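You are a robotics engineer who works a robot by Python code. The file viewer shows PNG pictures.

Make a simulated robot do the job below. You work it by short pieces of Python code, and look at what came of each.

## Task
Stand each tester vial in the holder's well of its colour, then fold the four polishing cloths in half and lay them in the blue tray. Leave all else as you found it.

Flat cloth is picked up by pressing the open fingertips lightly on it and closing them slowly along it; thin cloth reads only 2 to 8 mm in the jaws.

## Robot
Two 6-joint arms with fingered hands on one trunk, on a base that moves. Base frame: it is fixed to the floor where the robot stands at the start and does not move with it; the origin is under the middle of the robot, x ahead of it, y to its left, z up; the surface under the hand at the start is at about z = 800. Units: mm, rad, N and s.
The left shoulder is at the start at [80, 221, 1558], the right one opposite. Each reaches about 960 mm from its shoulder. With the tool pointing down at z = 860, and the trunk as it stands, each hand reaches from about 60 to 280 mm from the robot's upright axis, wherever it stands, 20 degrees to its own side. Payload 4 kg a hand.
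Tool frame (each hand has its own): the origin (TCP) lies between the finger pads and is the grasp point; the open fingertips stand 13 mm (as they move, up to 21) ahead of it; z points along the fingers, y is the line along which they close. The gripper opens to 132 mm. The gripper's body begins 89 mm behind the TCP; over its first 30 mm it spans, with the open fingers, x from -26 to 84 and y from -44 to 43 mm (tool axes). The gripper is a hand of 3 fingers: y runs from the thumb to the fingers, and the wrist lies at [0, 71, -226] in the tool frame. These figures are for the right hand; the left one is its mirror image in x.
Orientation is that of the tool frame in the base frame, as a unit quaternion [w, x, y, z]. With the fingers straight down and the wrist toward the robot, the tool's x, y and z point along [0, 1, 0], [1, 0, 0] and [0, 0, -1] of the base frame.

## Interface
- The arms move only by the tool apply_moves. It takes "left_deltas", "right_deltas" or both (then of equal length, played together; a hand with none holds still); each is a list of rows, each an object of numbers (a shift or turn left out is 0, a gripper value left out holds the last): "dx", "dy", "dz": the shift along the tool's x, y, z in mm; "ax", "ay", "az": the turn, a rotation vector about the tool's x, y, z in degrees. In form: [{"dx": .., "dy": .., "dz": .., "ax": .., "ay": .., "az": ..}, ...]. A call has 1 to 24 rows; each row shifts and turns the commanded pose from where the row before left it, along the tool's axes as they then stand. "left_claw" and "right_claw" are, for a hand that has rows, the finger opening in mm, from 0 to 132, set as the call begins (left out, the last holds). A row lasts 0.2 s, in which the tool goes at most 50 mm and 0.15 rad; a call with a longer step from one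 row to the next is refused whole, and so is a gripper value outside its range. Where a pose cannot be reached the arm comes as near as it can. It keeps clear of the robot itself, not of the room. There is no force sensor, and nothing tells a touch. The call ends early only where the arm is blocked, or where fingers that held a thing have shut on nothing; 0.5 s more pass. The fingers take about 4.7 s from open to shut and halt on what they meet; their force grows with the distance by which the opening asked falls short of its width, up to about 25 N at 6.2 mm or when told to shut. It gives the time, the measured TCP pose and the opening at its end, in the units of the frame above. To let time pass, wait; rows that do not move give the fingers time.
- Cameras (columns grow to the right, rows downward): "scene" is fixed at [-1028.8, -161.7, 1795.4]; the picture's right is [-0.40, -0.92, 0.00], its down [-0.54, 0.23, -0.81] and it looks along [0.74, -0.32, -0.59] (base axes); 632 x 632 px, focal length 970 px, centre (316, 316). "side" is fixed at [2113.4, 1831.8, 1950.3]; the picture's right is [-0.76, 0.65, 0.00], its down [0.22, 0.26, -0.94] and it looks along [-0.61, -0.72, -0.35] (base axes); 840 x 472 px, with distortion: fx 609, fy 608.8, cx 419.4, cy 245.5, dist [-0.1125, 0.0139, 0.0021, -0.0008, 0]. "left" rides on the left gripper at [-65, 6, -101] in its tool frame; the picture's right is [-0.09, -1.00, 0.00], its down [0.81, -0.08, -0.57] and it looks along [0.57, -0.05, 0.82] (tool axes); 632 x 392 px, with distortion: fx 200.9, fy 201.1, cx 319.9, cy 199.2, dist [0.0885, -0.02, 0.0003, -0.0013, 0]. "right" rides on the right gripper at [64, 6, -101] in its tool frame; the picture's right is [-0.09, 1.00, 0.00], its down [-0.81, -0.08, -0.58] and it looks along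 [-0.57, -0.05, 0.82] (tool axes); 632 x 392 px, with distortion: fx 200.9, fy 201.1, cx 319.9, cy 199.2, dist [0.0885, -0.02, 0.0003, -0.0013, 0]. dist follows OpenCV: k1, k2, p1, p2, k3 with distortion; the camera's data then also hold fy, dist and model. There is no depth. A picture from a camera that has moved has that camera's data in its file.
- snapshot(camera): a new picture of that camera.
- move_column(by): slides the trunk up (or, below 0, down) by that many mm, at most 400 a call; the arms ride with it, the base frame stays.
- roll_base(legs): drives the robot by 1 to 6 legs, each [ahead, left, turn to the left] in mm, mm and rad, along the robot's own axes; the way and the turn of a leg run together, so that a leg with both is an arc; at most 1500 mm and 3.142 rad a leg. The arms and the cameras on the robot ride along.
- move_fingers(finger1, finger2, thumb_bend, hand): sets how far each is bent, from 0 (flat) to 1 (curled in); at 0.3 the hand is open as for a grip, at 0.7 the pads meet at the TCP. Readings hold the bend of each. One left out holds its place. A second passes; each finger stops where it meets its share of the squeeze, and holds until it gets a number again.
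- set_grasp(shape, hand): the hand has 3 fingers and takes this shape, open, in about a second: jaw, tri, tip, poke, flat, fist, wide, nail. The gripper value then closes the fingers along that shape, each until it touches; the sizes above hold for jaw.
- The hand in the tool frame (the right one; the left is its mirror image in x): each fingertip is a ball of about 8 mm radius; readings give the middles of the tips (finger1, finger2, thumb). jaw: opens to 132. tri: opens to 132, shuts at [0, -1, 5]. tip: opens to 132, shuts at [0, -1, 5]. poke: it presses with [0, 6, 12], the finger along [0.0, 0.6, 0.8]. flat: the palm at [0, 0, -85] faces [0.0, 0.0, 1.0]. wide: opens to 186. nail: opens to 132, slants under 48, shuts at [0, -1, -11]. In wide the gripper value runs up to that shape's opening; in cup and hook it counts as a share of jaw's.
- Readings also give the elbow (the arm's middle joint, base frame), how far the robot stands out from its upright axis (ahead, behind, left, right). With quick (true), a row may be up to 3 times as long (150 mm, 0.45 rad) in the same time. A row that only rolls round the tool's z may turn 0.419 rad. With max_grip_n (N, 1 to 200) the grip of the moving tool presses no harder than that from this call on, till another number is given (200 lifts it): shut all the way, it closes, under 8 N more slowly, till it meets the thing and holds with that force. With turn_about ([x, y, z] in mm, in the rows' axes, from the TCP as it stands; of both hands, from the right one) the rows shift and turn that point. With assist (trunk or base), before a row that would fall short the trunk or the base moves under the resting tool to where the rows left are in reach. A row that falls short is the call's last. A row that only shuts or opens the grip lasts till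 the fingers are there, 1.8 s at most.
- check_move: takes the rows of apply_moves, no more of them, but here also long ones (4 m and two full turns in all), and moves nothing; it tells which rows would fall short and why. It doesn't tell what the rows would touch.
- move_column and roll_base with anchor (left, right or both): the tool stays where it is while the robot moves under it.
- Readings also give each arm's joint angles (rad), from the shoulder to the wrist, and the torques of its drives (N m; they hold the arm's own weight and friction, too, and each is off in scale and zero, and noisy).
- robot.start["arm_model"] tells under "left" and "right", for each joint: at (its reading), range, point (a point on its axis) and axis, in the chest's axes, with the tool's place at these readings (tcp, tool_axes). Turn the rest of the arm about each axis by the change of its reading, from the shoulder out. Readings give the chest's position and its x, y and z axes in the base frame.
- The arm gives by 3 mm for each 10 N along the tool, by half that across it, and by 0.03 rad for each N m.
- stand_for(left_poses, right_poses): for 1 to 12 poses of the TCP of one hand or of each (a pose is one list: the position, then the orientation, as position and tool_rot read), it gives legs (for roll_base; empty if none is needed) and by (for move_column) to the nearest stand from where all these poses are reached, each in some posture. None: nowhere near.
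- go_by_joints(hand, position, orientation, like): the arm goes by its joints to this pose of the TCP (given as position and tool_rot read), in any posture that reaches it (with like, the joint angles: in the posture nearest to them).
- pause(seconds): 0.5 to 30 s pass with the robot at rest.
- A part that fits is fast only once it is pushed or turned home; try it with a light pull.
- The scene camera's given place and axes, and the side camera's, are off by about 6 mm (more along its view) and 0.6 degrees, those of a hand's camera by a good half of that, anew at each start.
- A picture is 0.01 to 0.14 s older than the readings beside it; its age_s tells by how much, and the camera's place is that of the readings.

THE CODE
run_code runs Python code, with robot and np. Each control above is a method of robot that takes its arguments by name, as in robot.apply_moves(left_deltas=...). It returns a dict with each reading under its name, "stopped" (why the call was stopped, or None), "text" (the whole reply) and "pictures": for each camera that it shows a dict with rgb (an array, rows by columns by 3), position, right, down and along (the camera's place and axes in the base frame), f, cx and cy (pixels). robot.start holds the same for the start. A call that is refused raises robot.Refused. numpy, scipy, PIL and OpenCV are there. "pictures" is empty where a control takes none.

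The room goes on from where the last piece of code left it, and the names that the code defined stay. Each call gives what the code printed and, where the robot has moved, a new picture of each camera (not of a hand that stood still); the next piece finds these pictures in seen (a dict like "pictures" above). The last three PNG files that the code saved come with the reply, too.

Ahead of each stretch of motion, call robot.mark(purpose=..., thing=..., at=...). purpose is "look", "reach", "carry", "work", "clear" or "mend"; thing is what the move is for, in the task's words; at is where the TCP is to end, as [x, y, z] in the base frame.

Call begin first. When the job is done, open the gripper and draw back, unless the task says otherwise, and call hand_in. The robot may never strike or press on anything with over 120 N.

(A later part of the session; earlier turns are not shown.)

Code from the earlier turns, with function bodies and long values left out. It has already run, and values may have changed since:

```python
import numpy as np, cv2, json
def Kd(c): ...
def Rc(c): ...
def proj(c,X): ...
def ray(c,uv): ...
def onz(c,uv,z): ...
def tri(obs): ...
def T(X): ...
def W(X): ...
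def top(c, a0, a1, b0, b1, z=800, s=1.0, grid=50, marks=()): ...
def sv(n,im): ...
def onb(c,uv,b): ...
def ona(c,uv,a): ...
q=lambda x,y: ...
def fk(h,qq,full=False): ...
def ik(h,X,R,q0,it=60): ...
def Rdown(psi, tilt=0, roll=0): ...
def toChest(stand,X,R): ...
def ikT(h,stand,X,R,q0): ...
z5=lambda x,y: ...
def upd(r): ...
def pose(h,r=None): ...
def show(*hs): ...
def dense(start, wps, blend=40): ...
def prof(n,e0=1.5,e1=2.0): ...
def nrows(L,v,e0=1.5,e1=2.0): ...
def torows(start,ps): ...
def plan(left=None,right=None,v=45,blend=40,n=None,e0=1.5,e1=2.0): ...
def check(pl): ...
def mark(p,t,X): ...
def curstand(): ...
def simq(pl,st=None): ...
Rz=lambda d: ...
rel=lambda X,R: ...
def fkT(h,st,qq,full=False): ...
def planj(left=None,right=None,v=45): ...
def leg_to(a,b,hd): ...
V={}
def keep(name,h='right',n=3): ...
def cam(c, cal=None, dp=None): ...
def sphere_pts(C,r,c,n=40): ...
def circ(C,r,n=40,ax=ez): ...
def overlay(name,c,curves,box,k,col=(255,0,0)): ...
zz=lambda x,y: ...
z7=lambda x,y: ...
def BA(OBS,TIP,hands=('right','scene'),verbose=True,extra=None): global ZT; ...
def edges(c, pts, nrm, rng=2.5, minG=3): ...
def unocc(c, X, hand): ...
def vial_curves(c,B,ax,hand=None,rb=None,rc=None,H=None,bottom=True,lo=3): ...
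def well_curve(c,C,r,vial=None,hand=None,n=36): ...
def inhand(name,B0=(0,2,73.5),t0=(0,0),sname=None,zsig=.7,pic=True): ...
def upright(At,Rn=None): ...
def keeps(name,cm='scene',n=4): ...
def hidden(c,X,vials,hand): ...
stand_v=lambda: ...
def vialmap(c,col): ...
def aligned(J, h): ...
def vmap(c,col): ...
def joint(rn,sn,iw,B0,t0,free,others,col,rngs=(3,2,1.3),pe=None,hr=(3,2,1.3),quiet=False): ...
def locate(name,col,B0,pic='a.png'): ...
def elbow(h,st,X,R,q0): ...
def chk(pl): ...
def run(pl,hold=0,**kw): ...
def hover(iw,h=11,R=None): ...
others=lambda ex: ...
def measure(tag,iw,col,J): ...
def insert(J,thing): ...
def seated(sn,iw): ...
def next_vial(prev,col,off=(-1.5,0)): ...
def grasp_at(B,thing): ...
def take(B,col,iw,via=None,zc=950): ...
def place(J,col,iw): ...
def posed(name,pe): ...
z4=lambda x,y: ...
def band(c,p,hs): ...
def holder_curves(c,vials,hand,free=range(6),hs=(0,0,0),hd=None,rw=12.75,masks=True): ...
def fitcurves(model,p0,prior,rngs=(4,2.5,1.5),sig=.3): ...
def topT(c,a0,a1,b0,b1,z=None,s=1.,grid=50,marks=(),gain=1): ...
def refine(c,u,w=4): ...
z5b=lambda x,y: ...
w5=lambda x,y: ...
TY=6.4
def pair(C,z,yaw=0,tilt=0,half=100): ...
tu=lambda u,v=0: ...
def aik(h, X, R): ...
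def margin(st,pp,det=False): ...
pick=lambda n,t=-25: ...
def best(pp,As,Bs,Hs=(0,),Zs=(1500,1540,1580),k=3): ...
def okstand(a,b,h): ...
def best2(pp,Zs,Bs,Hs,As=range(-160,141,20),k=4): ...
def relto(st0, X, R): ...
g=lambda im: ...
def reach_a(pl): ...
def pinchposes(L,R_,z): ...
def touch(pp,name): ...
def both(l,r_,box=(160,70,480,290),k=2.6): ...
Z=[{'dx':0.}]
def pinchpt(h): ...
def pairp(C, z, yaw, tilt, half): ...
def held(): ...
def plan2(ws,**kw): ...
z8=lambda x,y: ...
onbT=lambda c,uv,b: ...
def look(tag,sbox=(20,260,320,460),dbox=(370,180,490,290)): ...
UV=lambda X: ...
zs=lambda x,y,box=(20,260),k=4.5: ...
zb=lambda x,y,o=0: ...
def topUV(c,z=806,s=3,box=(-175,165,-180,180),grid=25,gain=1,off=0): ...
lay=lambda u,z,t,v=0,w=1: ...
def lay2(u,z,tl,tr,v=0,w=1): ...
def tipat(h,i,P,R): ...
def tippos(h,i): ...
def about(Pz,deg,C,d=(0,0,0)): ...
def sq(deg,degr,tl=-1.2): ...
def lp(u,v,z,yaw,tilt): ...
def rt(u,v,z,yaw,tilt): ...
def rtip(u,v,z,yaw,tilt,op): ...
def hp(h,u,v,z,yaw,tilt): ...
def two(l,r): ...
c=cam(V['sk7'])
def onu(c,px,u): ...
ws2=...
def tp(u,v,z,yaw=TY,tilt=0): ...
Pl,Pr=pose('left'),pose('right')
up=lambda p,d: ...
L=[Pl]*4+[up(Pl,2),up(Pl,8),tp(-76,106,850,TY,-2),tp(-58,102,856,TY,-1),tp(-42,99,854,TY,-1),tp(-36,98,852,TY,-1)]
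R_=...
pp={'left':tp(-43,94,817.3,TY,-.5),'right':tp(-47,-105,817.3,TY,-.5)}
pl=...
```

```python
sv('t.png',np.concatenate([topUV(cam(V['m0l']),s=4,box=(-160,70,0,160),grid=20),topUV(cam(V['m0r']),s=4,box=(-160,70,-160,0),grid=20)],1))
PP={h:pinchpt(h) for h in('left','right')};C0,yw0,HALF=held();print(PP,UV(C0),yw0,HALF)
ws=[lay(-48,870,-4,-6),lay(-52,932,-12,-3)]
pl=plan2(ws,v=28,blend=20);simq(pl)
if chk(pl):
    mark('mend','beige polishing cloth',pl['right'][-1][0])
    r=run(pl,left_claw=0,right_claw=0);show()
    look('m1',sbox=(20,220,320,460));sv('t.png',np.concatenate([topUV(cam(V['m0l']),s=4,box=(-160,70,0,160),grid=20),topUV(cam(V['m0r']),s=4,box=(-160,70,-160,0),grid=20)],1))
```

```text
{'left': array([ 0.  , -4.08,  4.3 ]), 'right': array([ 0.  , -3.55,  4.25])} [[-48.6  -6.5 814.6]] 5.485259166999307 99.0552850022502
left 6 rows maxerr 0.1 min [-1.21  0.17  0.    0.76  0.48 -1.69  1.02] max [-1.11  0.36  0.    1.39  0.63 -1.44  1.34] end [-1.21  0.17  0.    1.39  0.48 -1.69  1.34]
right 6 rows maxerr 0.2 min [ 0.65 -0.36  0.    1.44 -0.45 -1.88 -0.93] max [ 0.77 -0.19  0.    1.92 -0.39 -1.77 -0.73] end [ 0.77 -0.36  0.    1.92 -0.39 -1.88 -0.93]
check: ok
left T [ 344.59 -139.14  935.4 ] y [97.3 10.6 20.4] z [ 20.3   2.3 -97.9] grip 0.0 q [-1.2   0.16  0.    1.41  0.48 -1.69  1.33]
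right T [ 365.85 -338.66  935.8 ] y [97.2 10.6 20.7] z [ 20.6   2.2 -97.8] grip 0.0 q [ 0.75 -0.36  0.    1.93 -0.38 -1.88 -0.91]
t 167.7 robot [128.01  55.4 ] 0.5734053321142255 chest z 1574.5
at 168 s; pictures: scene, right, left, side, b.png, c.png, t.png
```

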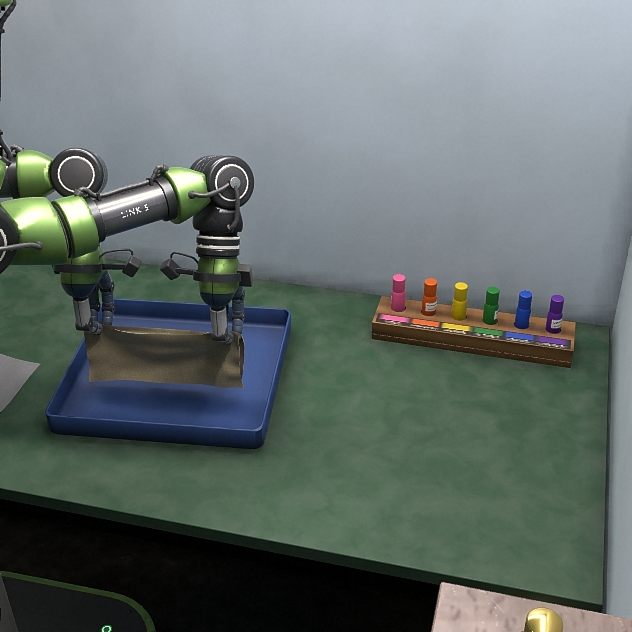

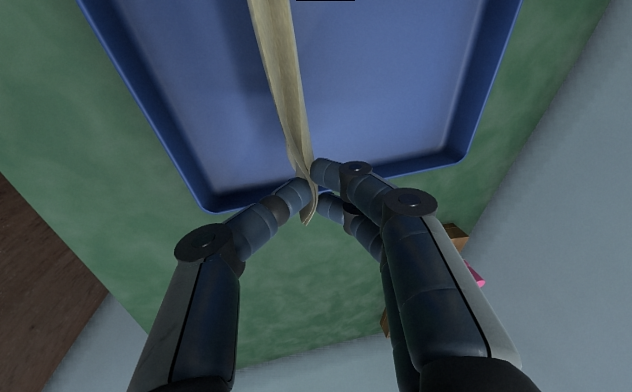

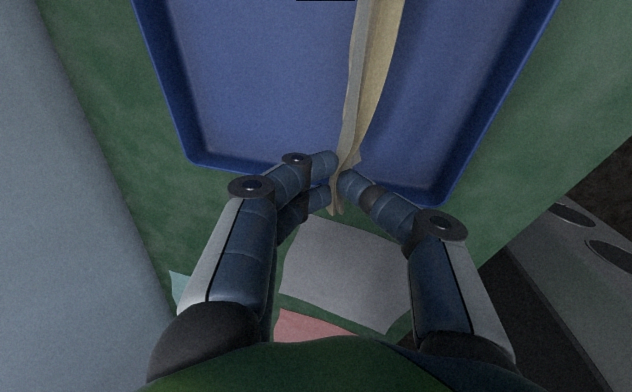

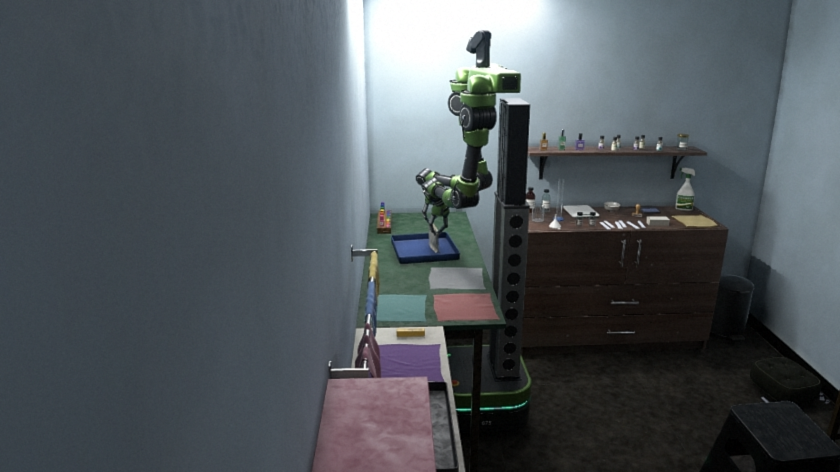

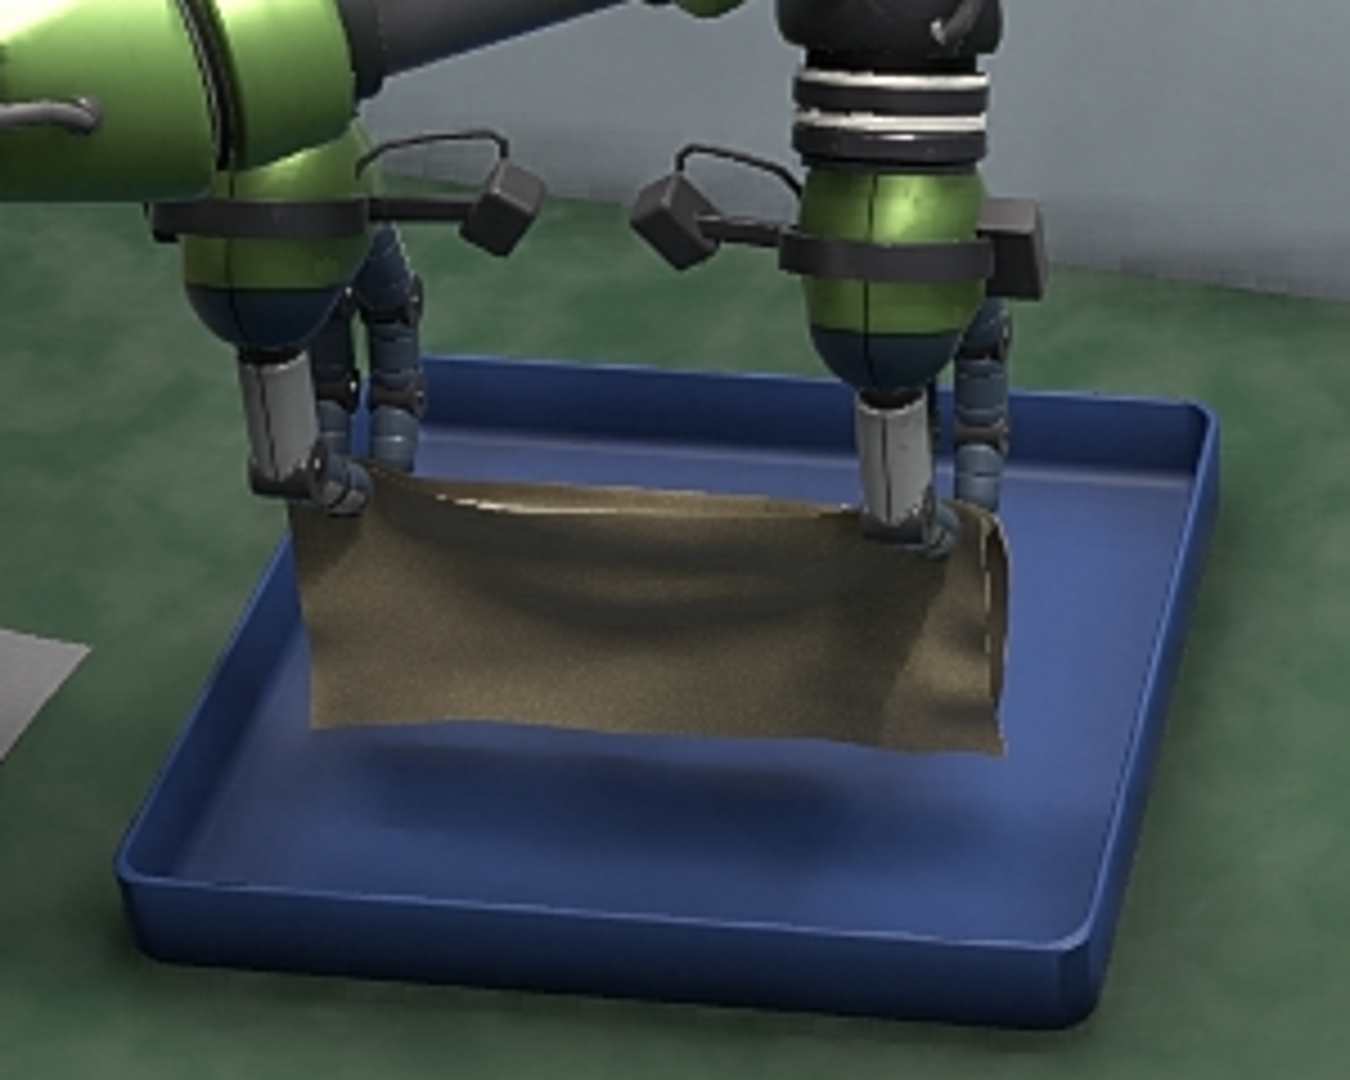

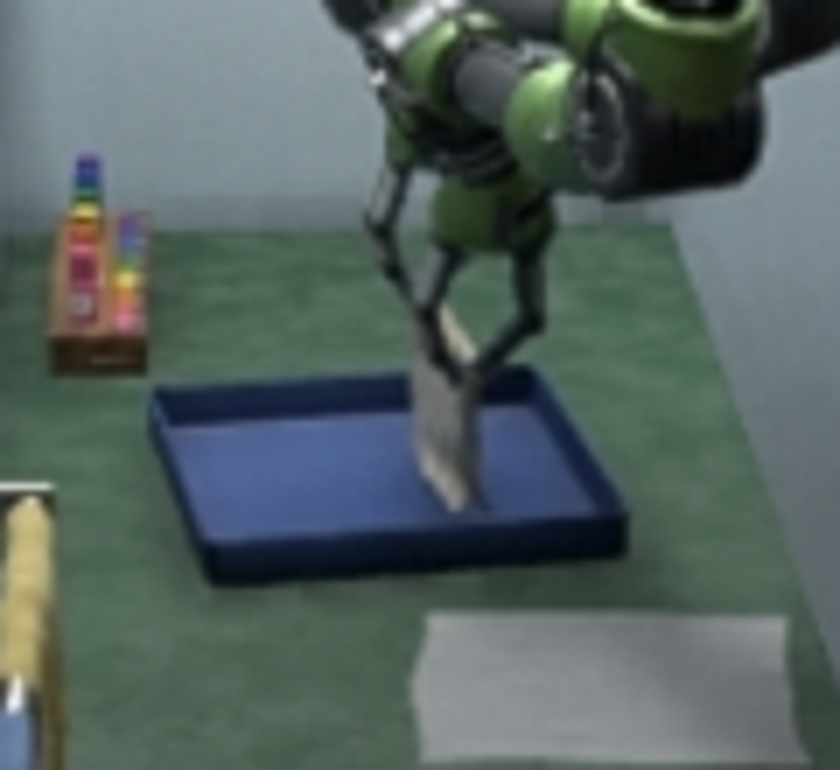

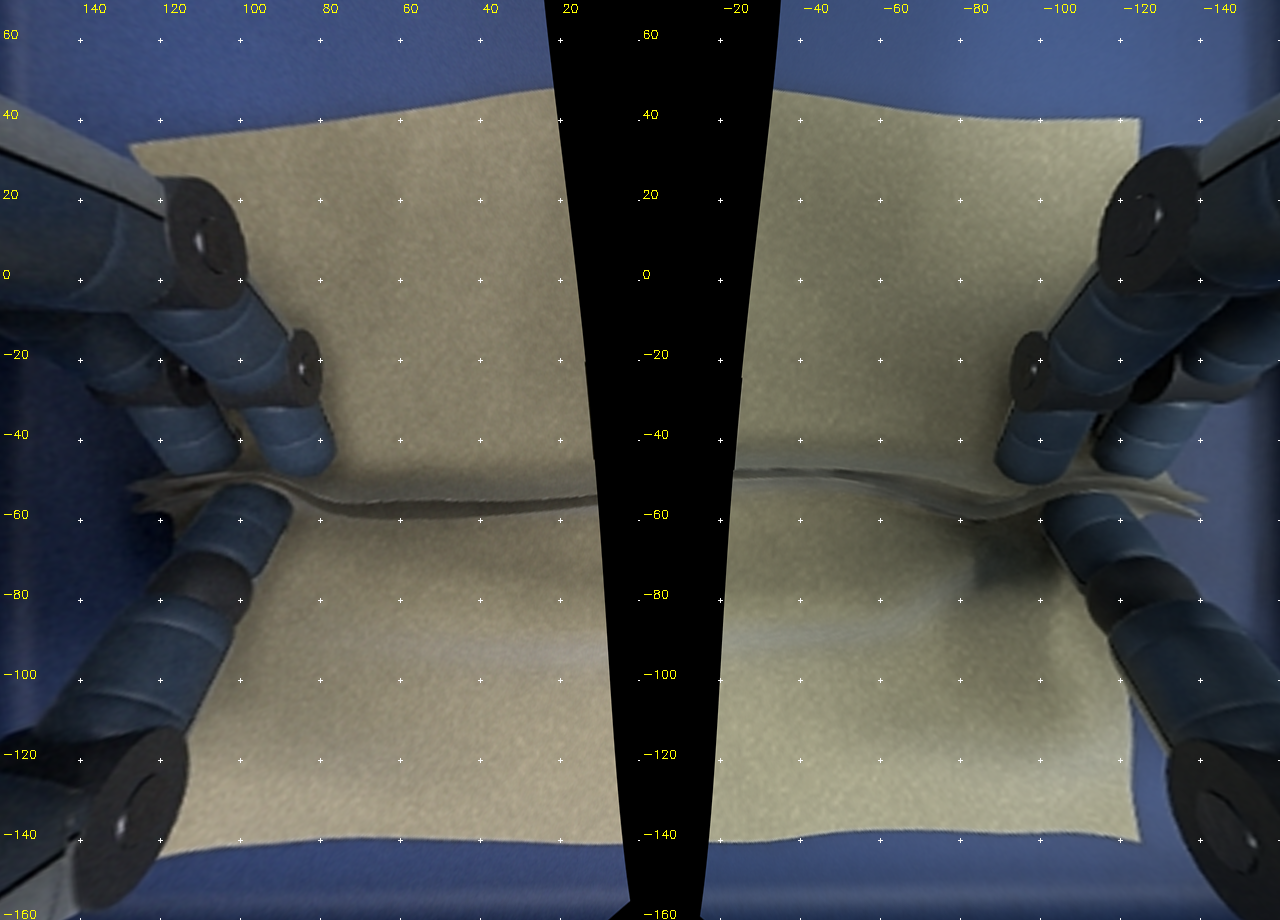

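```python
ws=[lay(-46,900,-10,-3),lay(25,864,-9,-3),lay(90,850,-9,-3)]
pl=plan2(ws,v=24,blend=20);simq(pl)
if chk(pl):
    mark('carry','beige polishing cloth',pl['right'][-1][0])
    r=run(pl,left_claw=0,right_claw=0);show()
    look('m2');sv('c.png',topUV(cam(V['sm2'])))
```

```text
left 9 rows maxerr 0.3 min [-1.19  0.18  0.    0.67  0.46 -1.67  0.89] max [-0.91  0.48  0.    1.35  0.5  -1.48  1.31] end [-0.91  0.48  0.    0.67  0.46 -1.48  0.89]
right 9 rows maxerr 0.2 min [ 0.44 -0.35  0.    1.34 -0.39 -1.86 -0.9 ] max [ 0.75  0.01  0.    1.88 -0.28 -1.82 -0.54] end [ 0.44  0.01  0.    1.34 -0.28 -1.82 -0.54]
check: ok
left T [ 486.49 -124.07  854.7 ] y [98.1 10.8 15.8] z [ 15.7   1.7 -98.7] grip 0.0 q [-0.9   0.46  0.    0.72  0.45 -1.49  0.9 ]
right T [ 507.9  -322.98  853.8 ] y [98.1 11.3 15.5] z [ 15.5   1.2 -98.8] grip 0.0 q [ 0.42  0.    0.    1.35 -0.28 -1.82 -0.53]
t 171.1 robot [128.01  55.4 ] 0.5734053321142255 chest z 1574.5
at 171 s; pictures: scene, right, left, side, a.png, b.png, c.png
```

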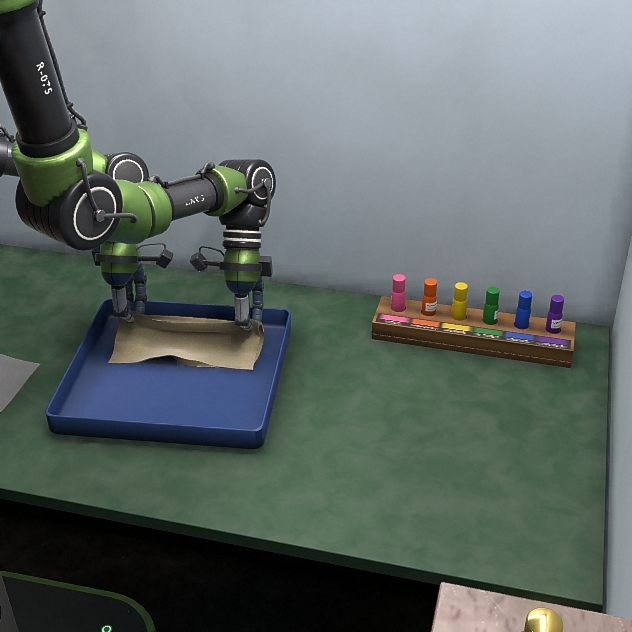

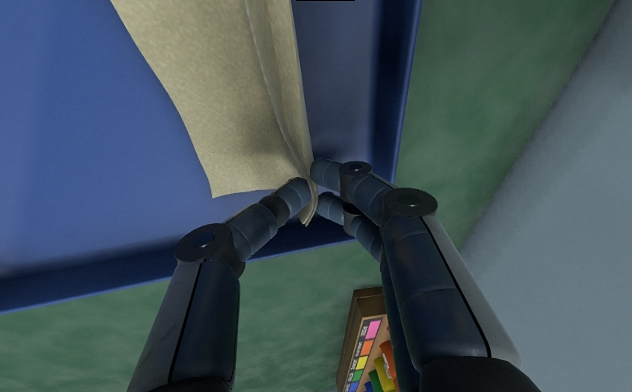

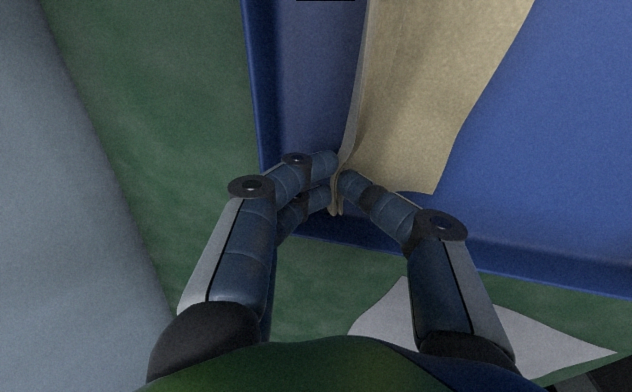

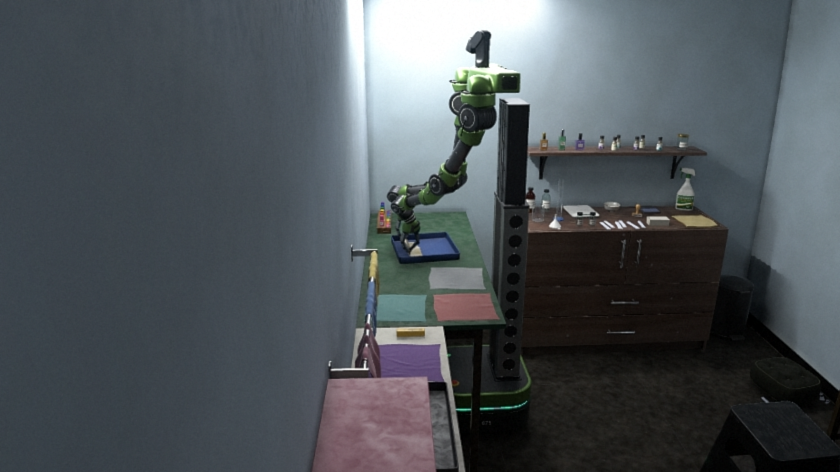

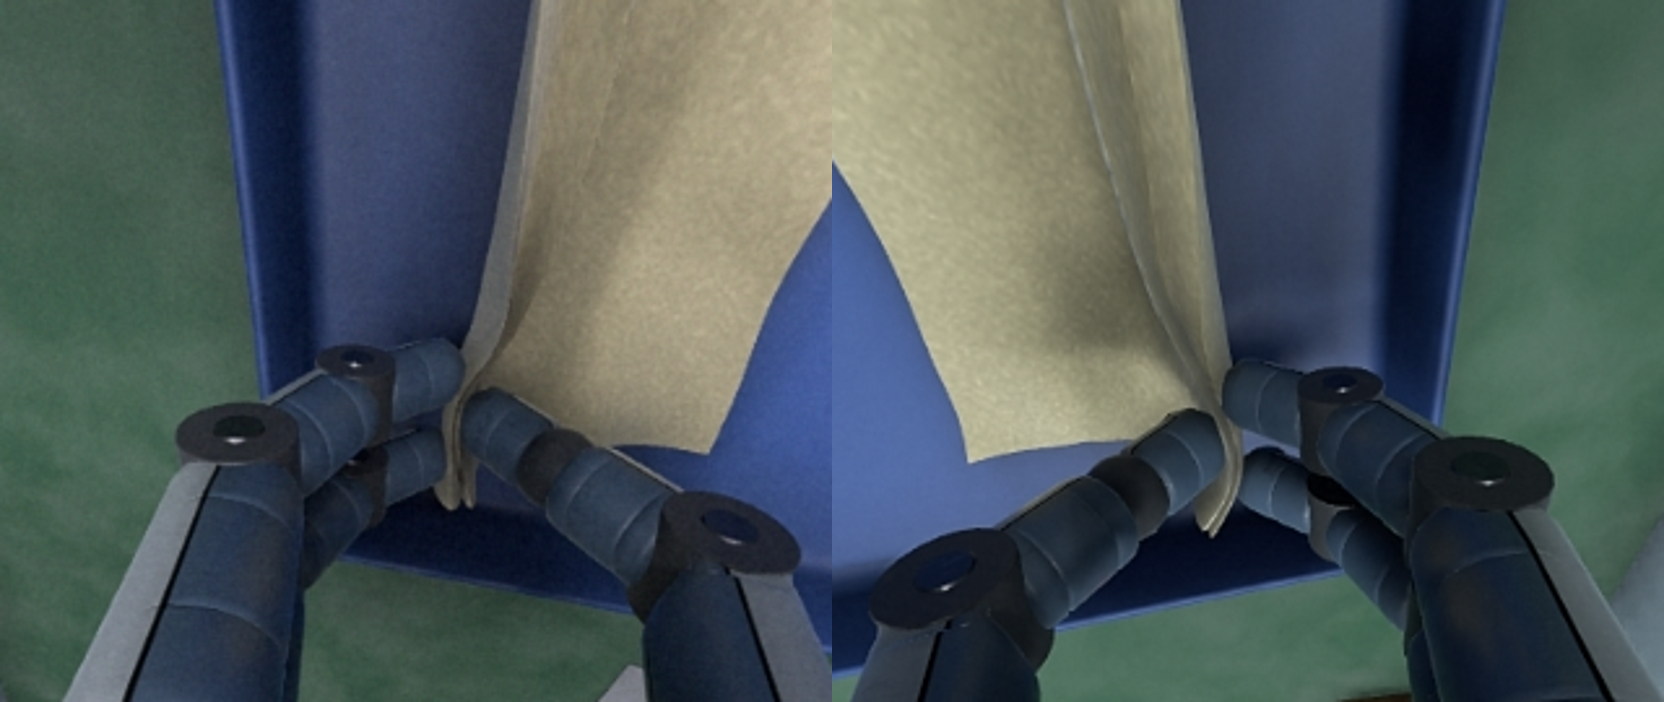

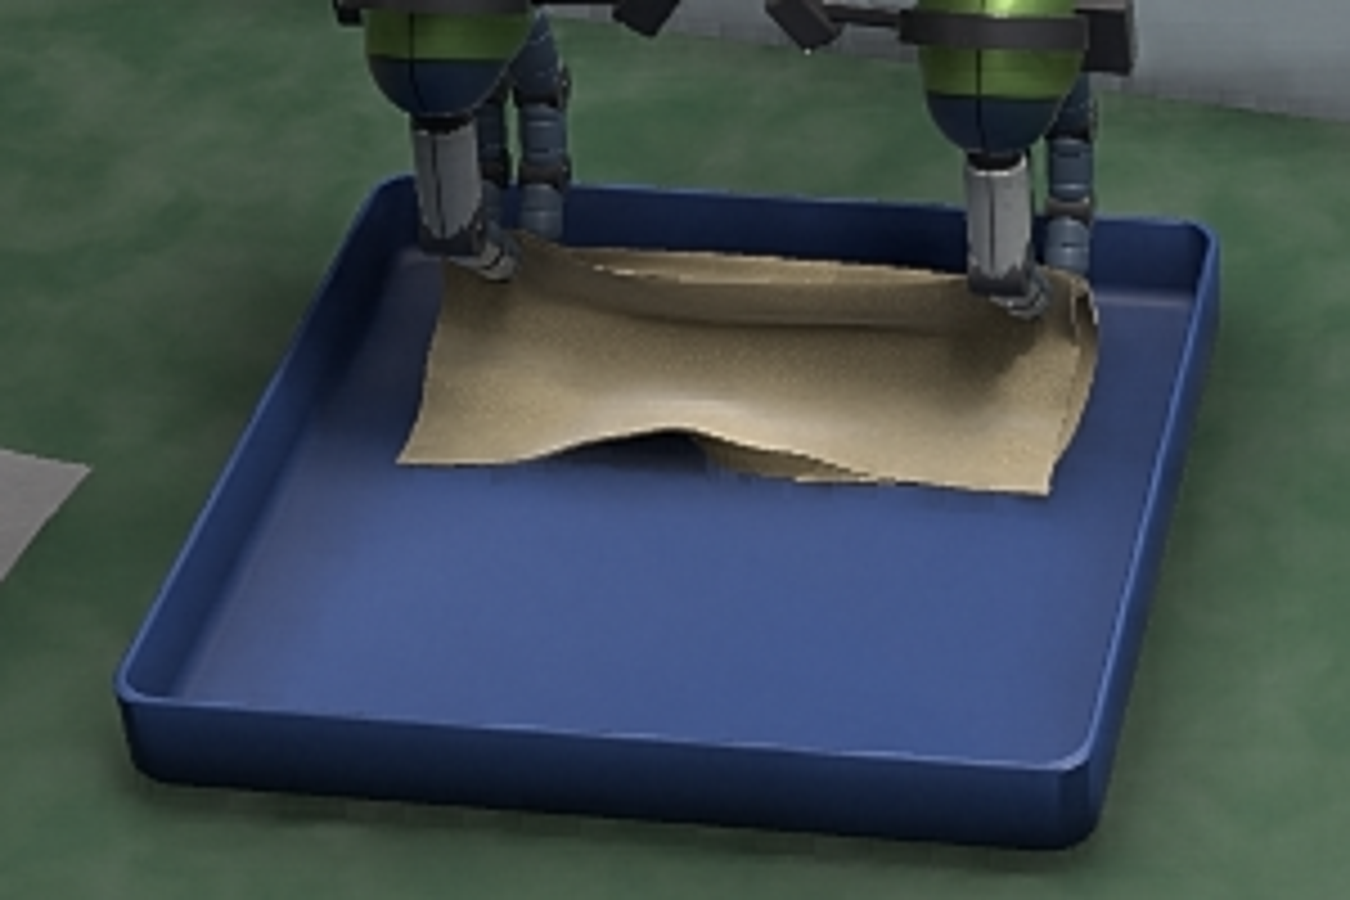

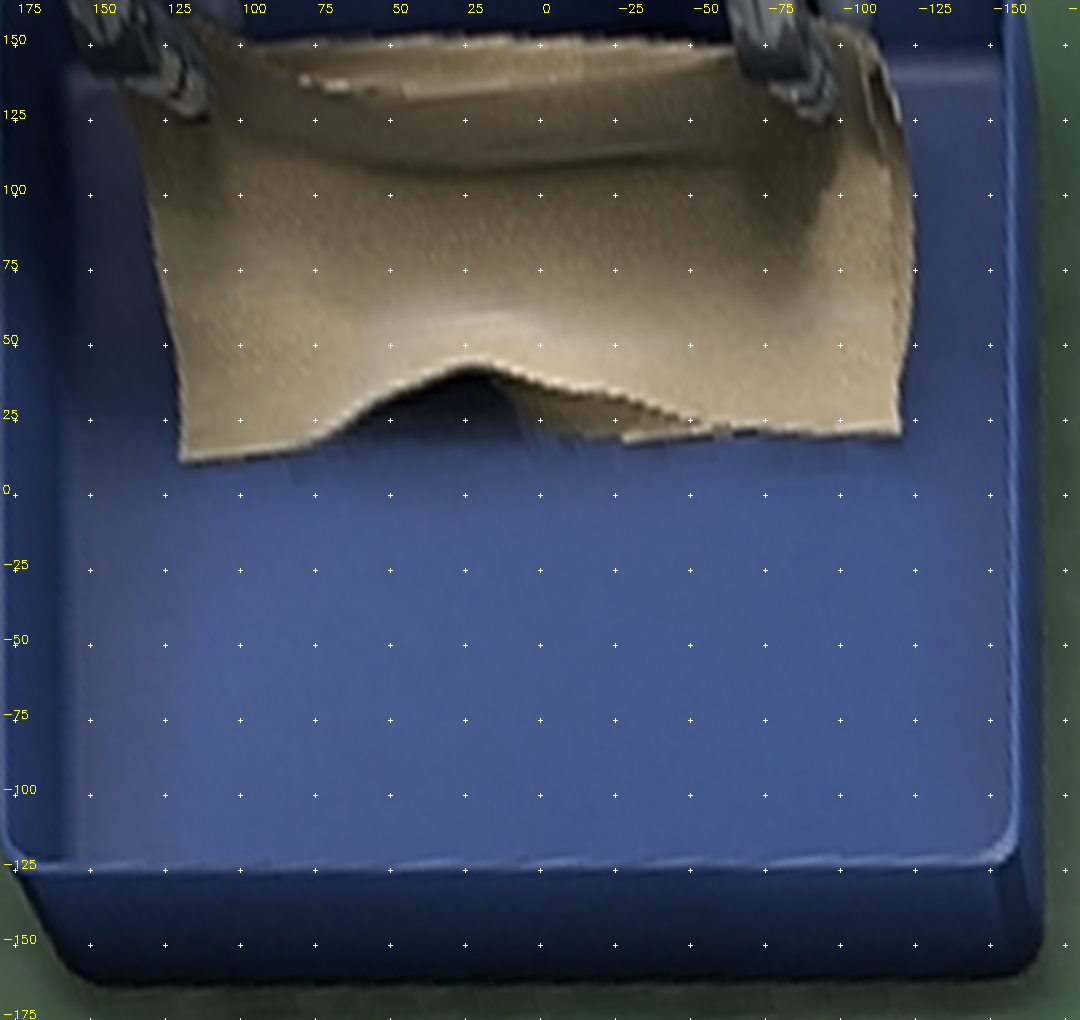

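```python
keeps('sm2b',n=6);keeps('dm2b','side',n=8)
im=np.asarray(V['sm2b']['rgb']).astype(float)
crop=np.clip(255*(im[305:380,100:275]/255)**0.6,0,255).astype(np.uint8)
sv('a.png',cv2.resize(crop,None,fx=8,fy=8,interpolation=cv2.INTER_CUBIC))
im=np.asarray(V['dm2b']['rgb']).astype(float)
crop=np.clip(255*(im[222:268,386:440]/255)**0.7,0,255).astype(np.uint8)
sv('b.png',cv2.resize(crop,None,fx=18,fy=18,interpolation=cv2.INTER_CUBIC))
```

```text
at 171 s; pictures: a.png, b.png
```

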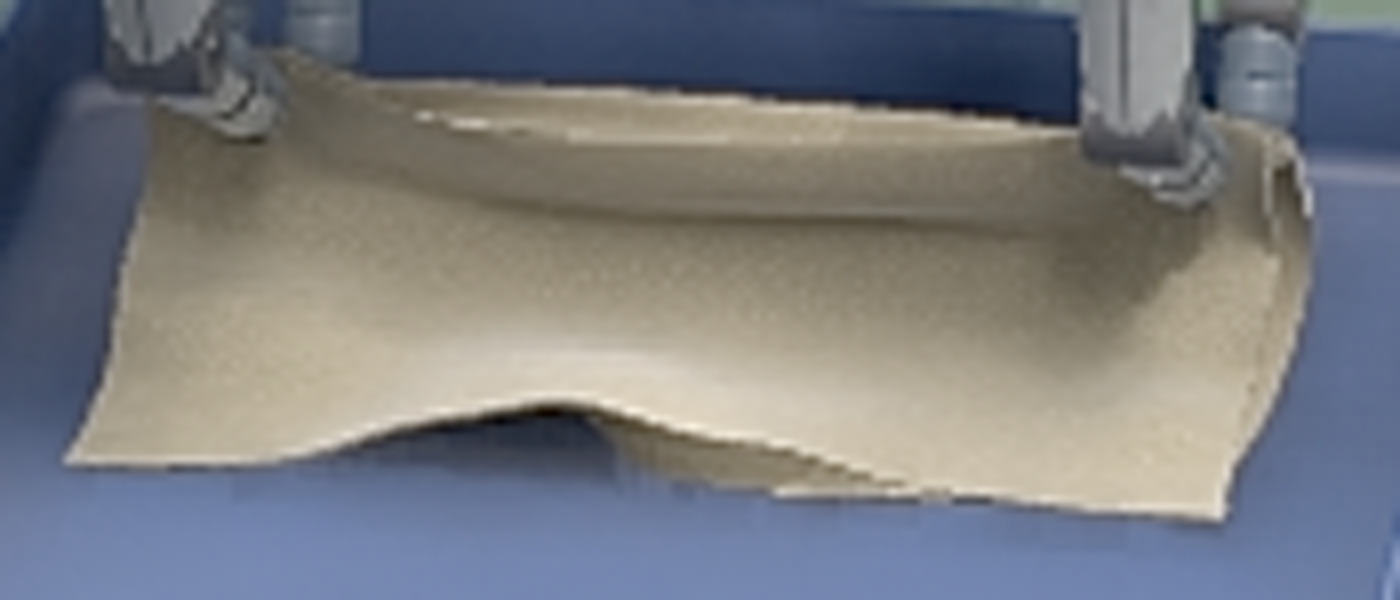

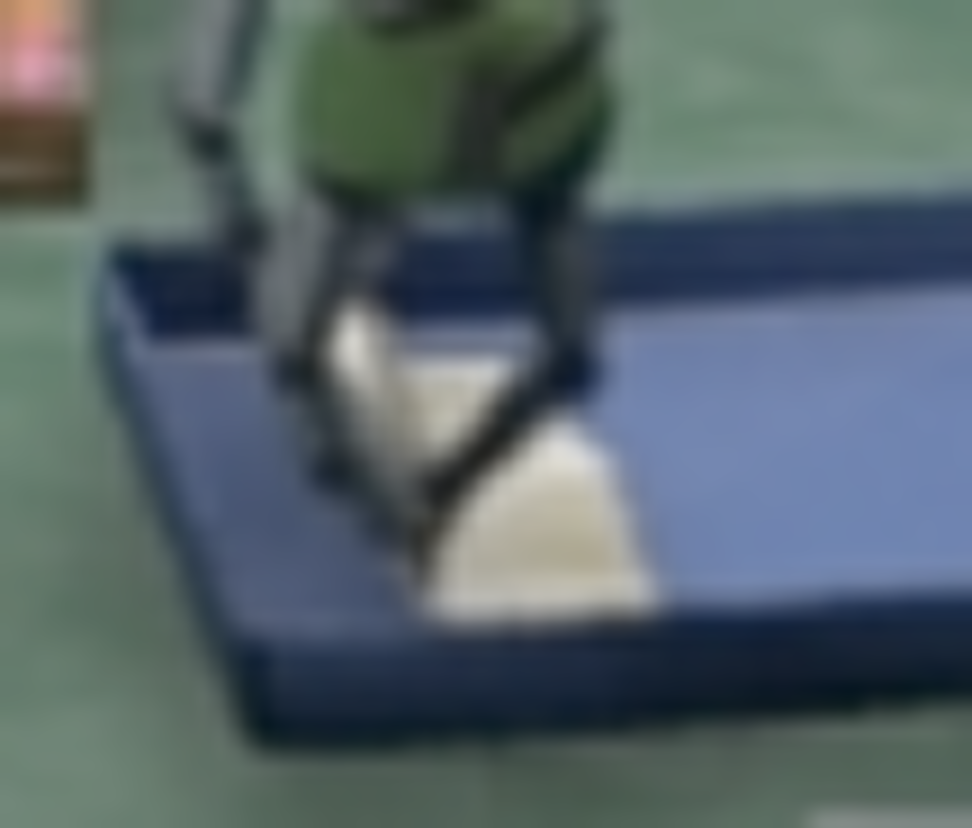

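```python
ws=[lay(108,925,-19,-3),lay(135,950,-25,-3),lay(178,948,-28,-3),lay(176,908,-26,-3),lay(118,868,-20,-3),lay(48,852,-16,-3)]
pl=plan2(ws,v=26,blend=20);simq(pl);print(reach_a(pl))
if chk(pl):
    mark('mend','beige polishing cloth',pl['right'][-1][0])
    r=run(pl,left_claw=0,right_claw=0);show()
    look('m3',sbox=(20,220,320,460))
    sv('t.png',np.concatenate([topUV(cam(V['m3l']),s=4,box=(-30,170,0,160),grid=20),topUV(cam(V['m3r']),s=4,box=(-30,170,-160,0),grid=20)],1))
```

```text
left 15 rows maxerr 0.2 min [-1.04  0.32  0.    0.77  0.18 -1.68  0.92] max [-0.89  0.44  0.    1.23  0.43 -1.46  1.06] end [-1.04  0.33  0.    0.94  0.38 -1.46  1.06]
right 15 rows maxerr 0.2 min [ 0.42 -0.16  0.    1.39 -0.27 -1.89 -0.65] max [ 0.56 -0.01  0.    1.73 -0.11 -1.7  -0.53] end [ 0.56 -0.16  0.    1.52 -0.26 -1.7  -0.65]
left furthest toward wall [582.22 618.65 557.91]
right furthest toward wall [604.1  640.56 564.21]
True
check: ok
left T [ 443.6  -128.83  857.1 ] y [95.4 11.2 27.8] z [ 27.7   2.9 -96. ] grip 0.0 q [-1.03  0.31  0.    0.97  0.38 -1.46  1.06]
right T [ 465.37 -327.72  857.4 ] y [95.4 10.5 27.9] z [ 27.7   3.4 -96. ] grip 0.0 q [ 0.55 -0.16  0.    1.53 -0.25 -1.71 -0.65]
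t 174.6 robot [128.01  55.4 ] 0.5734053321142255 chest z 1574.5
at 175 s; pictures: scene, right, left, side, b.png, c.png, t.png
```

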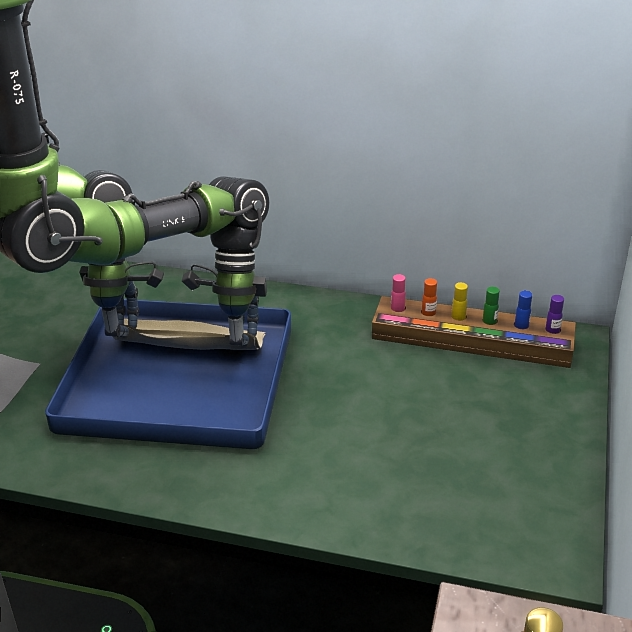

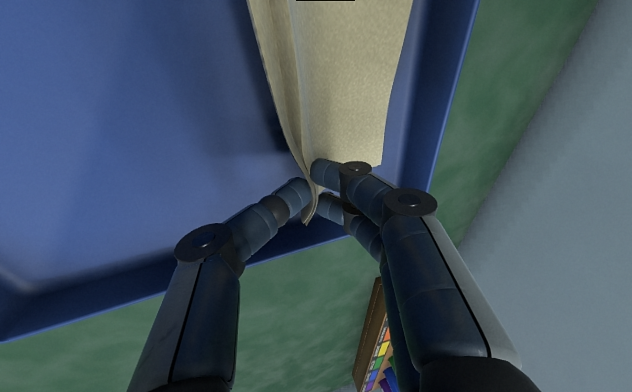

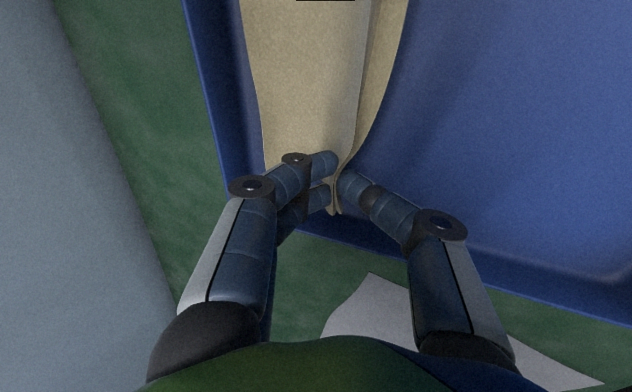

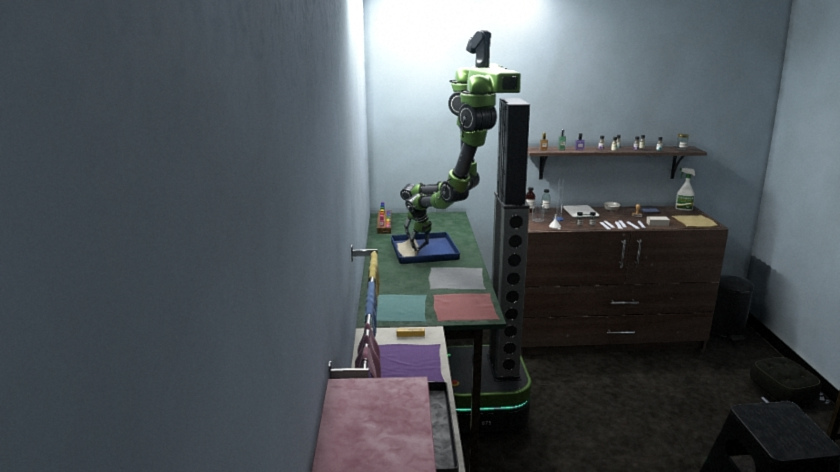

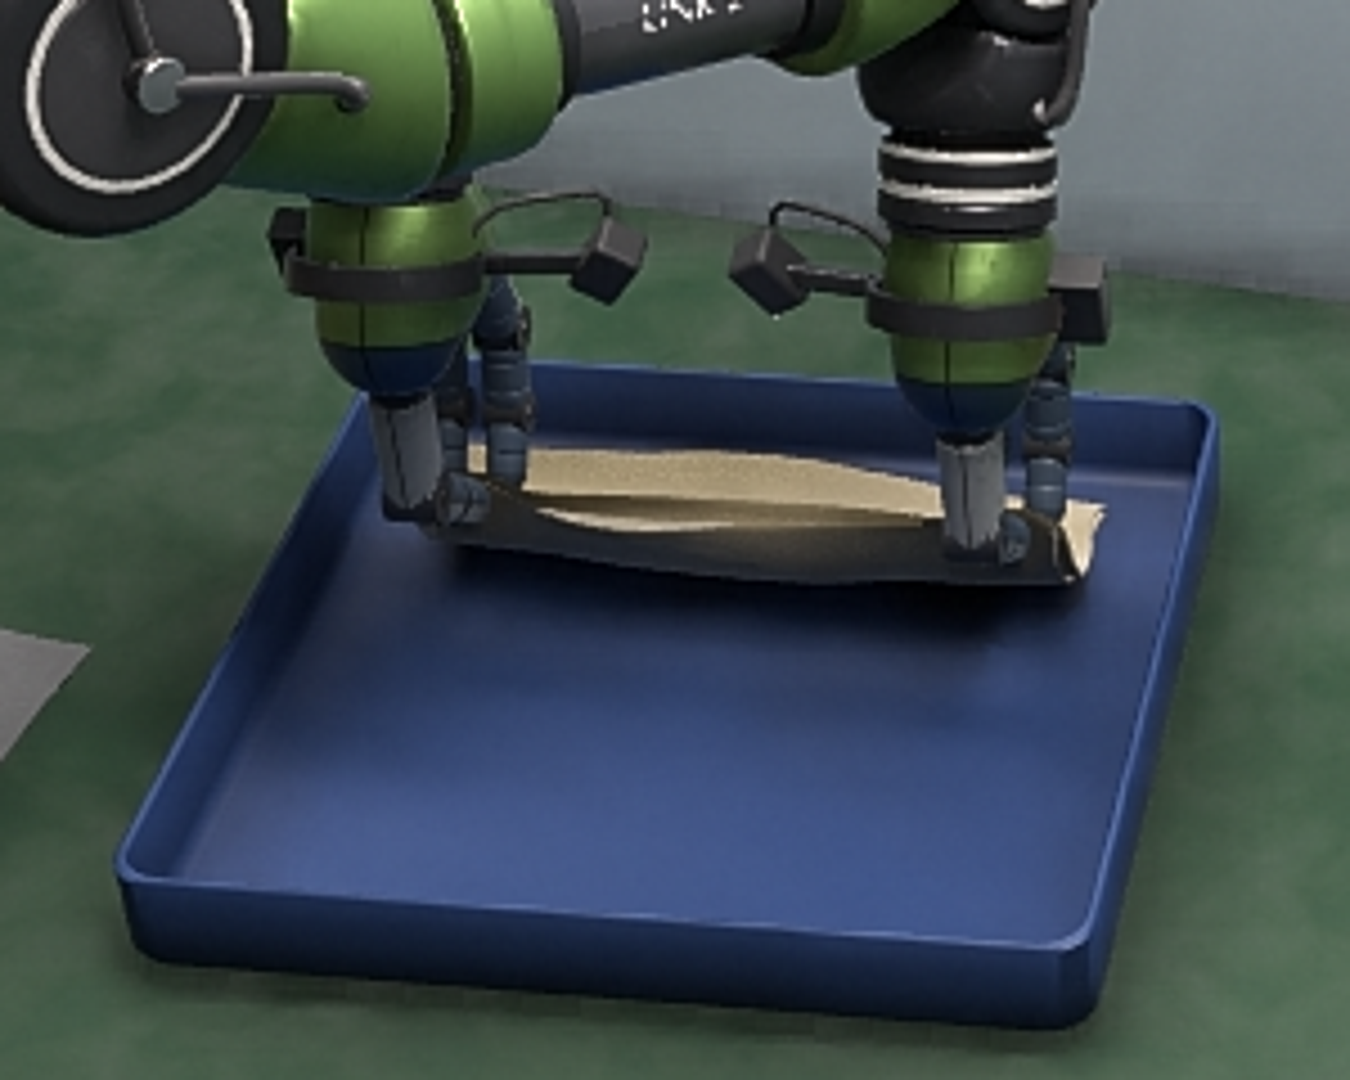

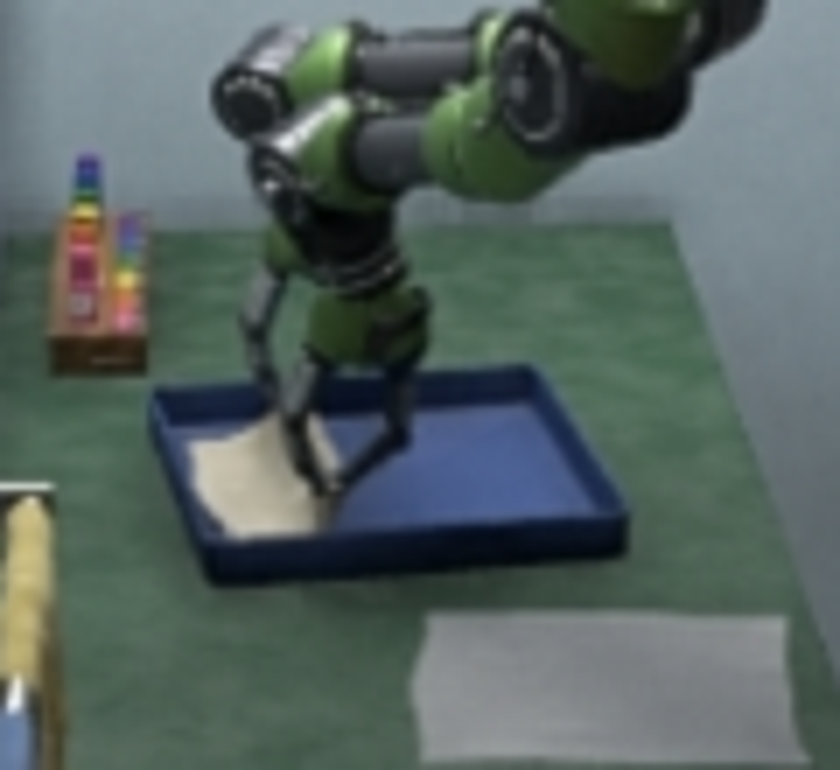

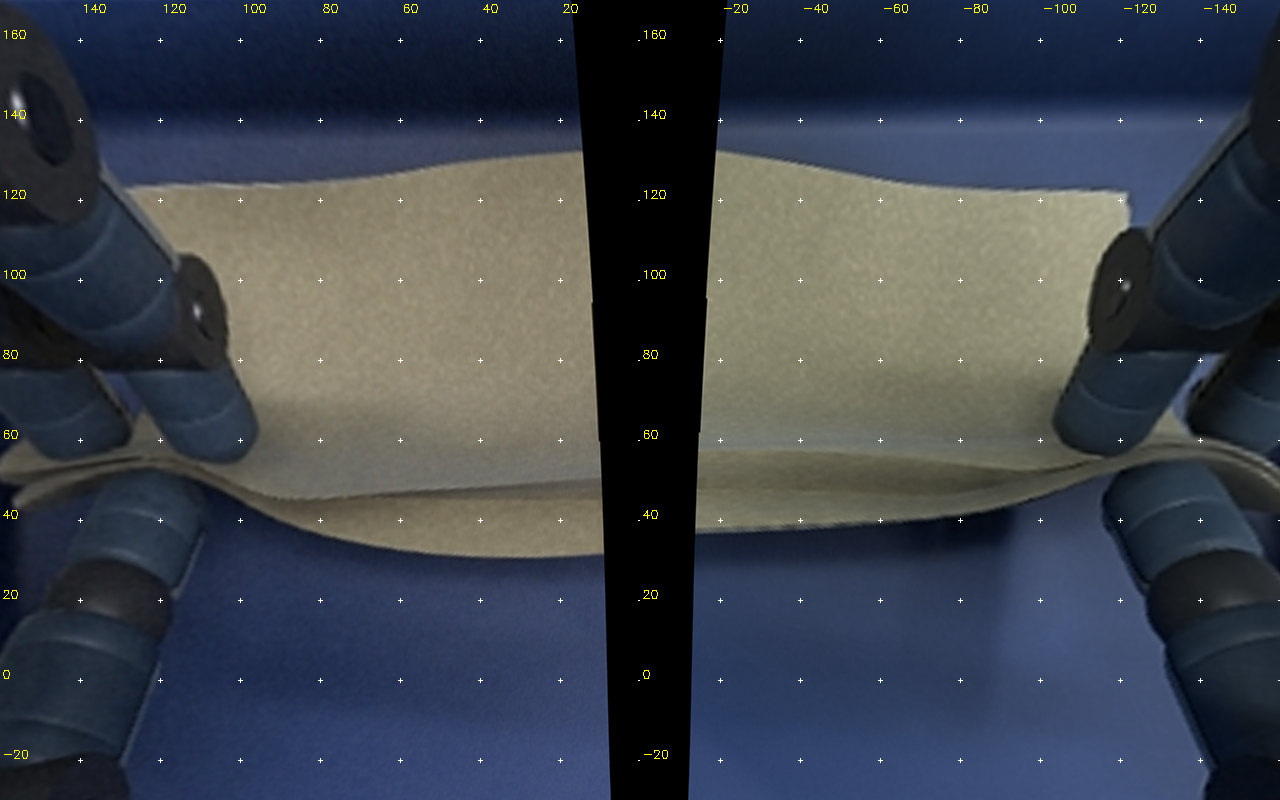

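```python
pl=plan2([lay(33,842,-18,-3),lay(22,830,-20,-3)],v=12,blend=8);simq(pl)
if chk(pl):
    mark('carry','beige polishing cloth',pl['right'][-1][0])
    r=run(pl,left_claw=0,right_claw=0)
    rel=[lay(22,830,-20,-3),lay(20,832,-20,-3),lay(18,834,-19,-3),lay(16,837,-18,-3),lay(14,846,-16,-3),lay(10,866,-14,-1),lay(0,888,-12,4),lay(-6,898,-11,8)]
    pl={h:[w[h] for w in rel] for h in('left','right')}
    mark('clear','beige polishing cloth',pl['right'][-1][0])
    r=run(pl,left_claw=60,right_claw=60);show()
    look('m4');sv('c.png',topUV(cam(V['sm4'])))
    sv('a.png',np.concatenate([topUV(cam(V['m4l']),s=4,box=(-30,170,0,160),grid=20),topUV(cam(V['m4r']),s=4,box=(-30,170,-160,0),grid=20)],1))
```

```text
left 5 rows maxerr 0.2 min [-1.12  0.31  0.    0.9   0.34 -1.44  1.07] max [-1.05  0.32  0.    0.94  0.38 -1.34  1.12] end [-1.12  0.31  0.    0.9   0.34 -1.34  1.12]
right 5 rows maxerr 0.3 min [ 0.57 -0.22  0.    1.51 -0.25 -1.69 -0.72] max [ 0.66 -0.17  0.    1.53 -0.24 -1.56 -0.66] end [ 0.66 -0.22  0.    1.51 -0.24 -1.56 -0.72]
check: ok
left T [ 388.72 -124.13  903.2 ] y [97.5 10.8 19.3] z [ 19.1   2.2 -98.1] grip 60.1 q [-1.09  0.19  0.    1.27  0.47 -1.65  1.19]
right T [ 410.27 -322.05  902.8 ] y [97.5 11.  19.3] z [ 19.2   2.  -98.1] grip 60.4 q [ 0.58 -0.28  0.    1.77 -0.33 -1.87 -0.73]
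t 178.1 robot [128.01  55.4 ] 0.5734053321142255 chest z 1574.5
at 178 s; pictures: scene, right, left, side, b.png, c.png, a.png
```

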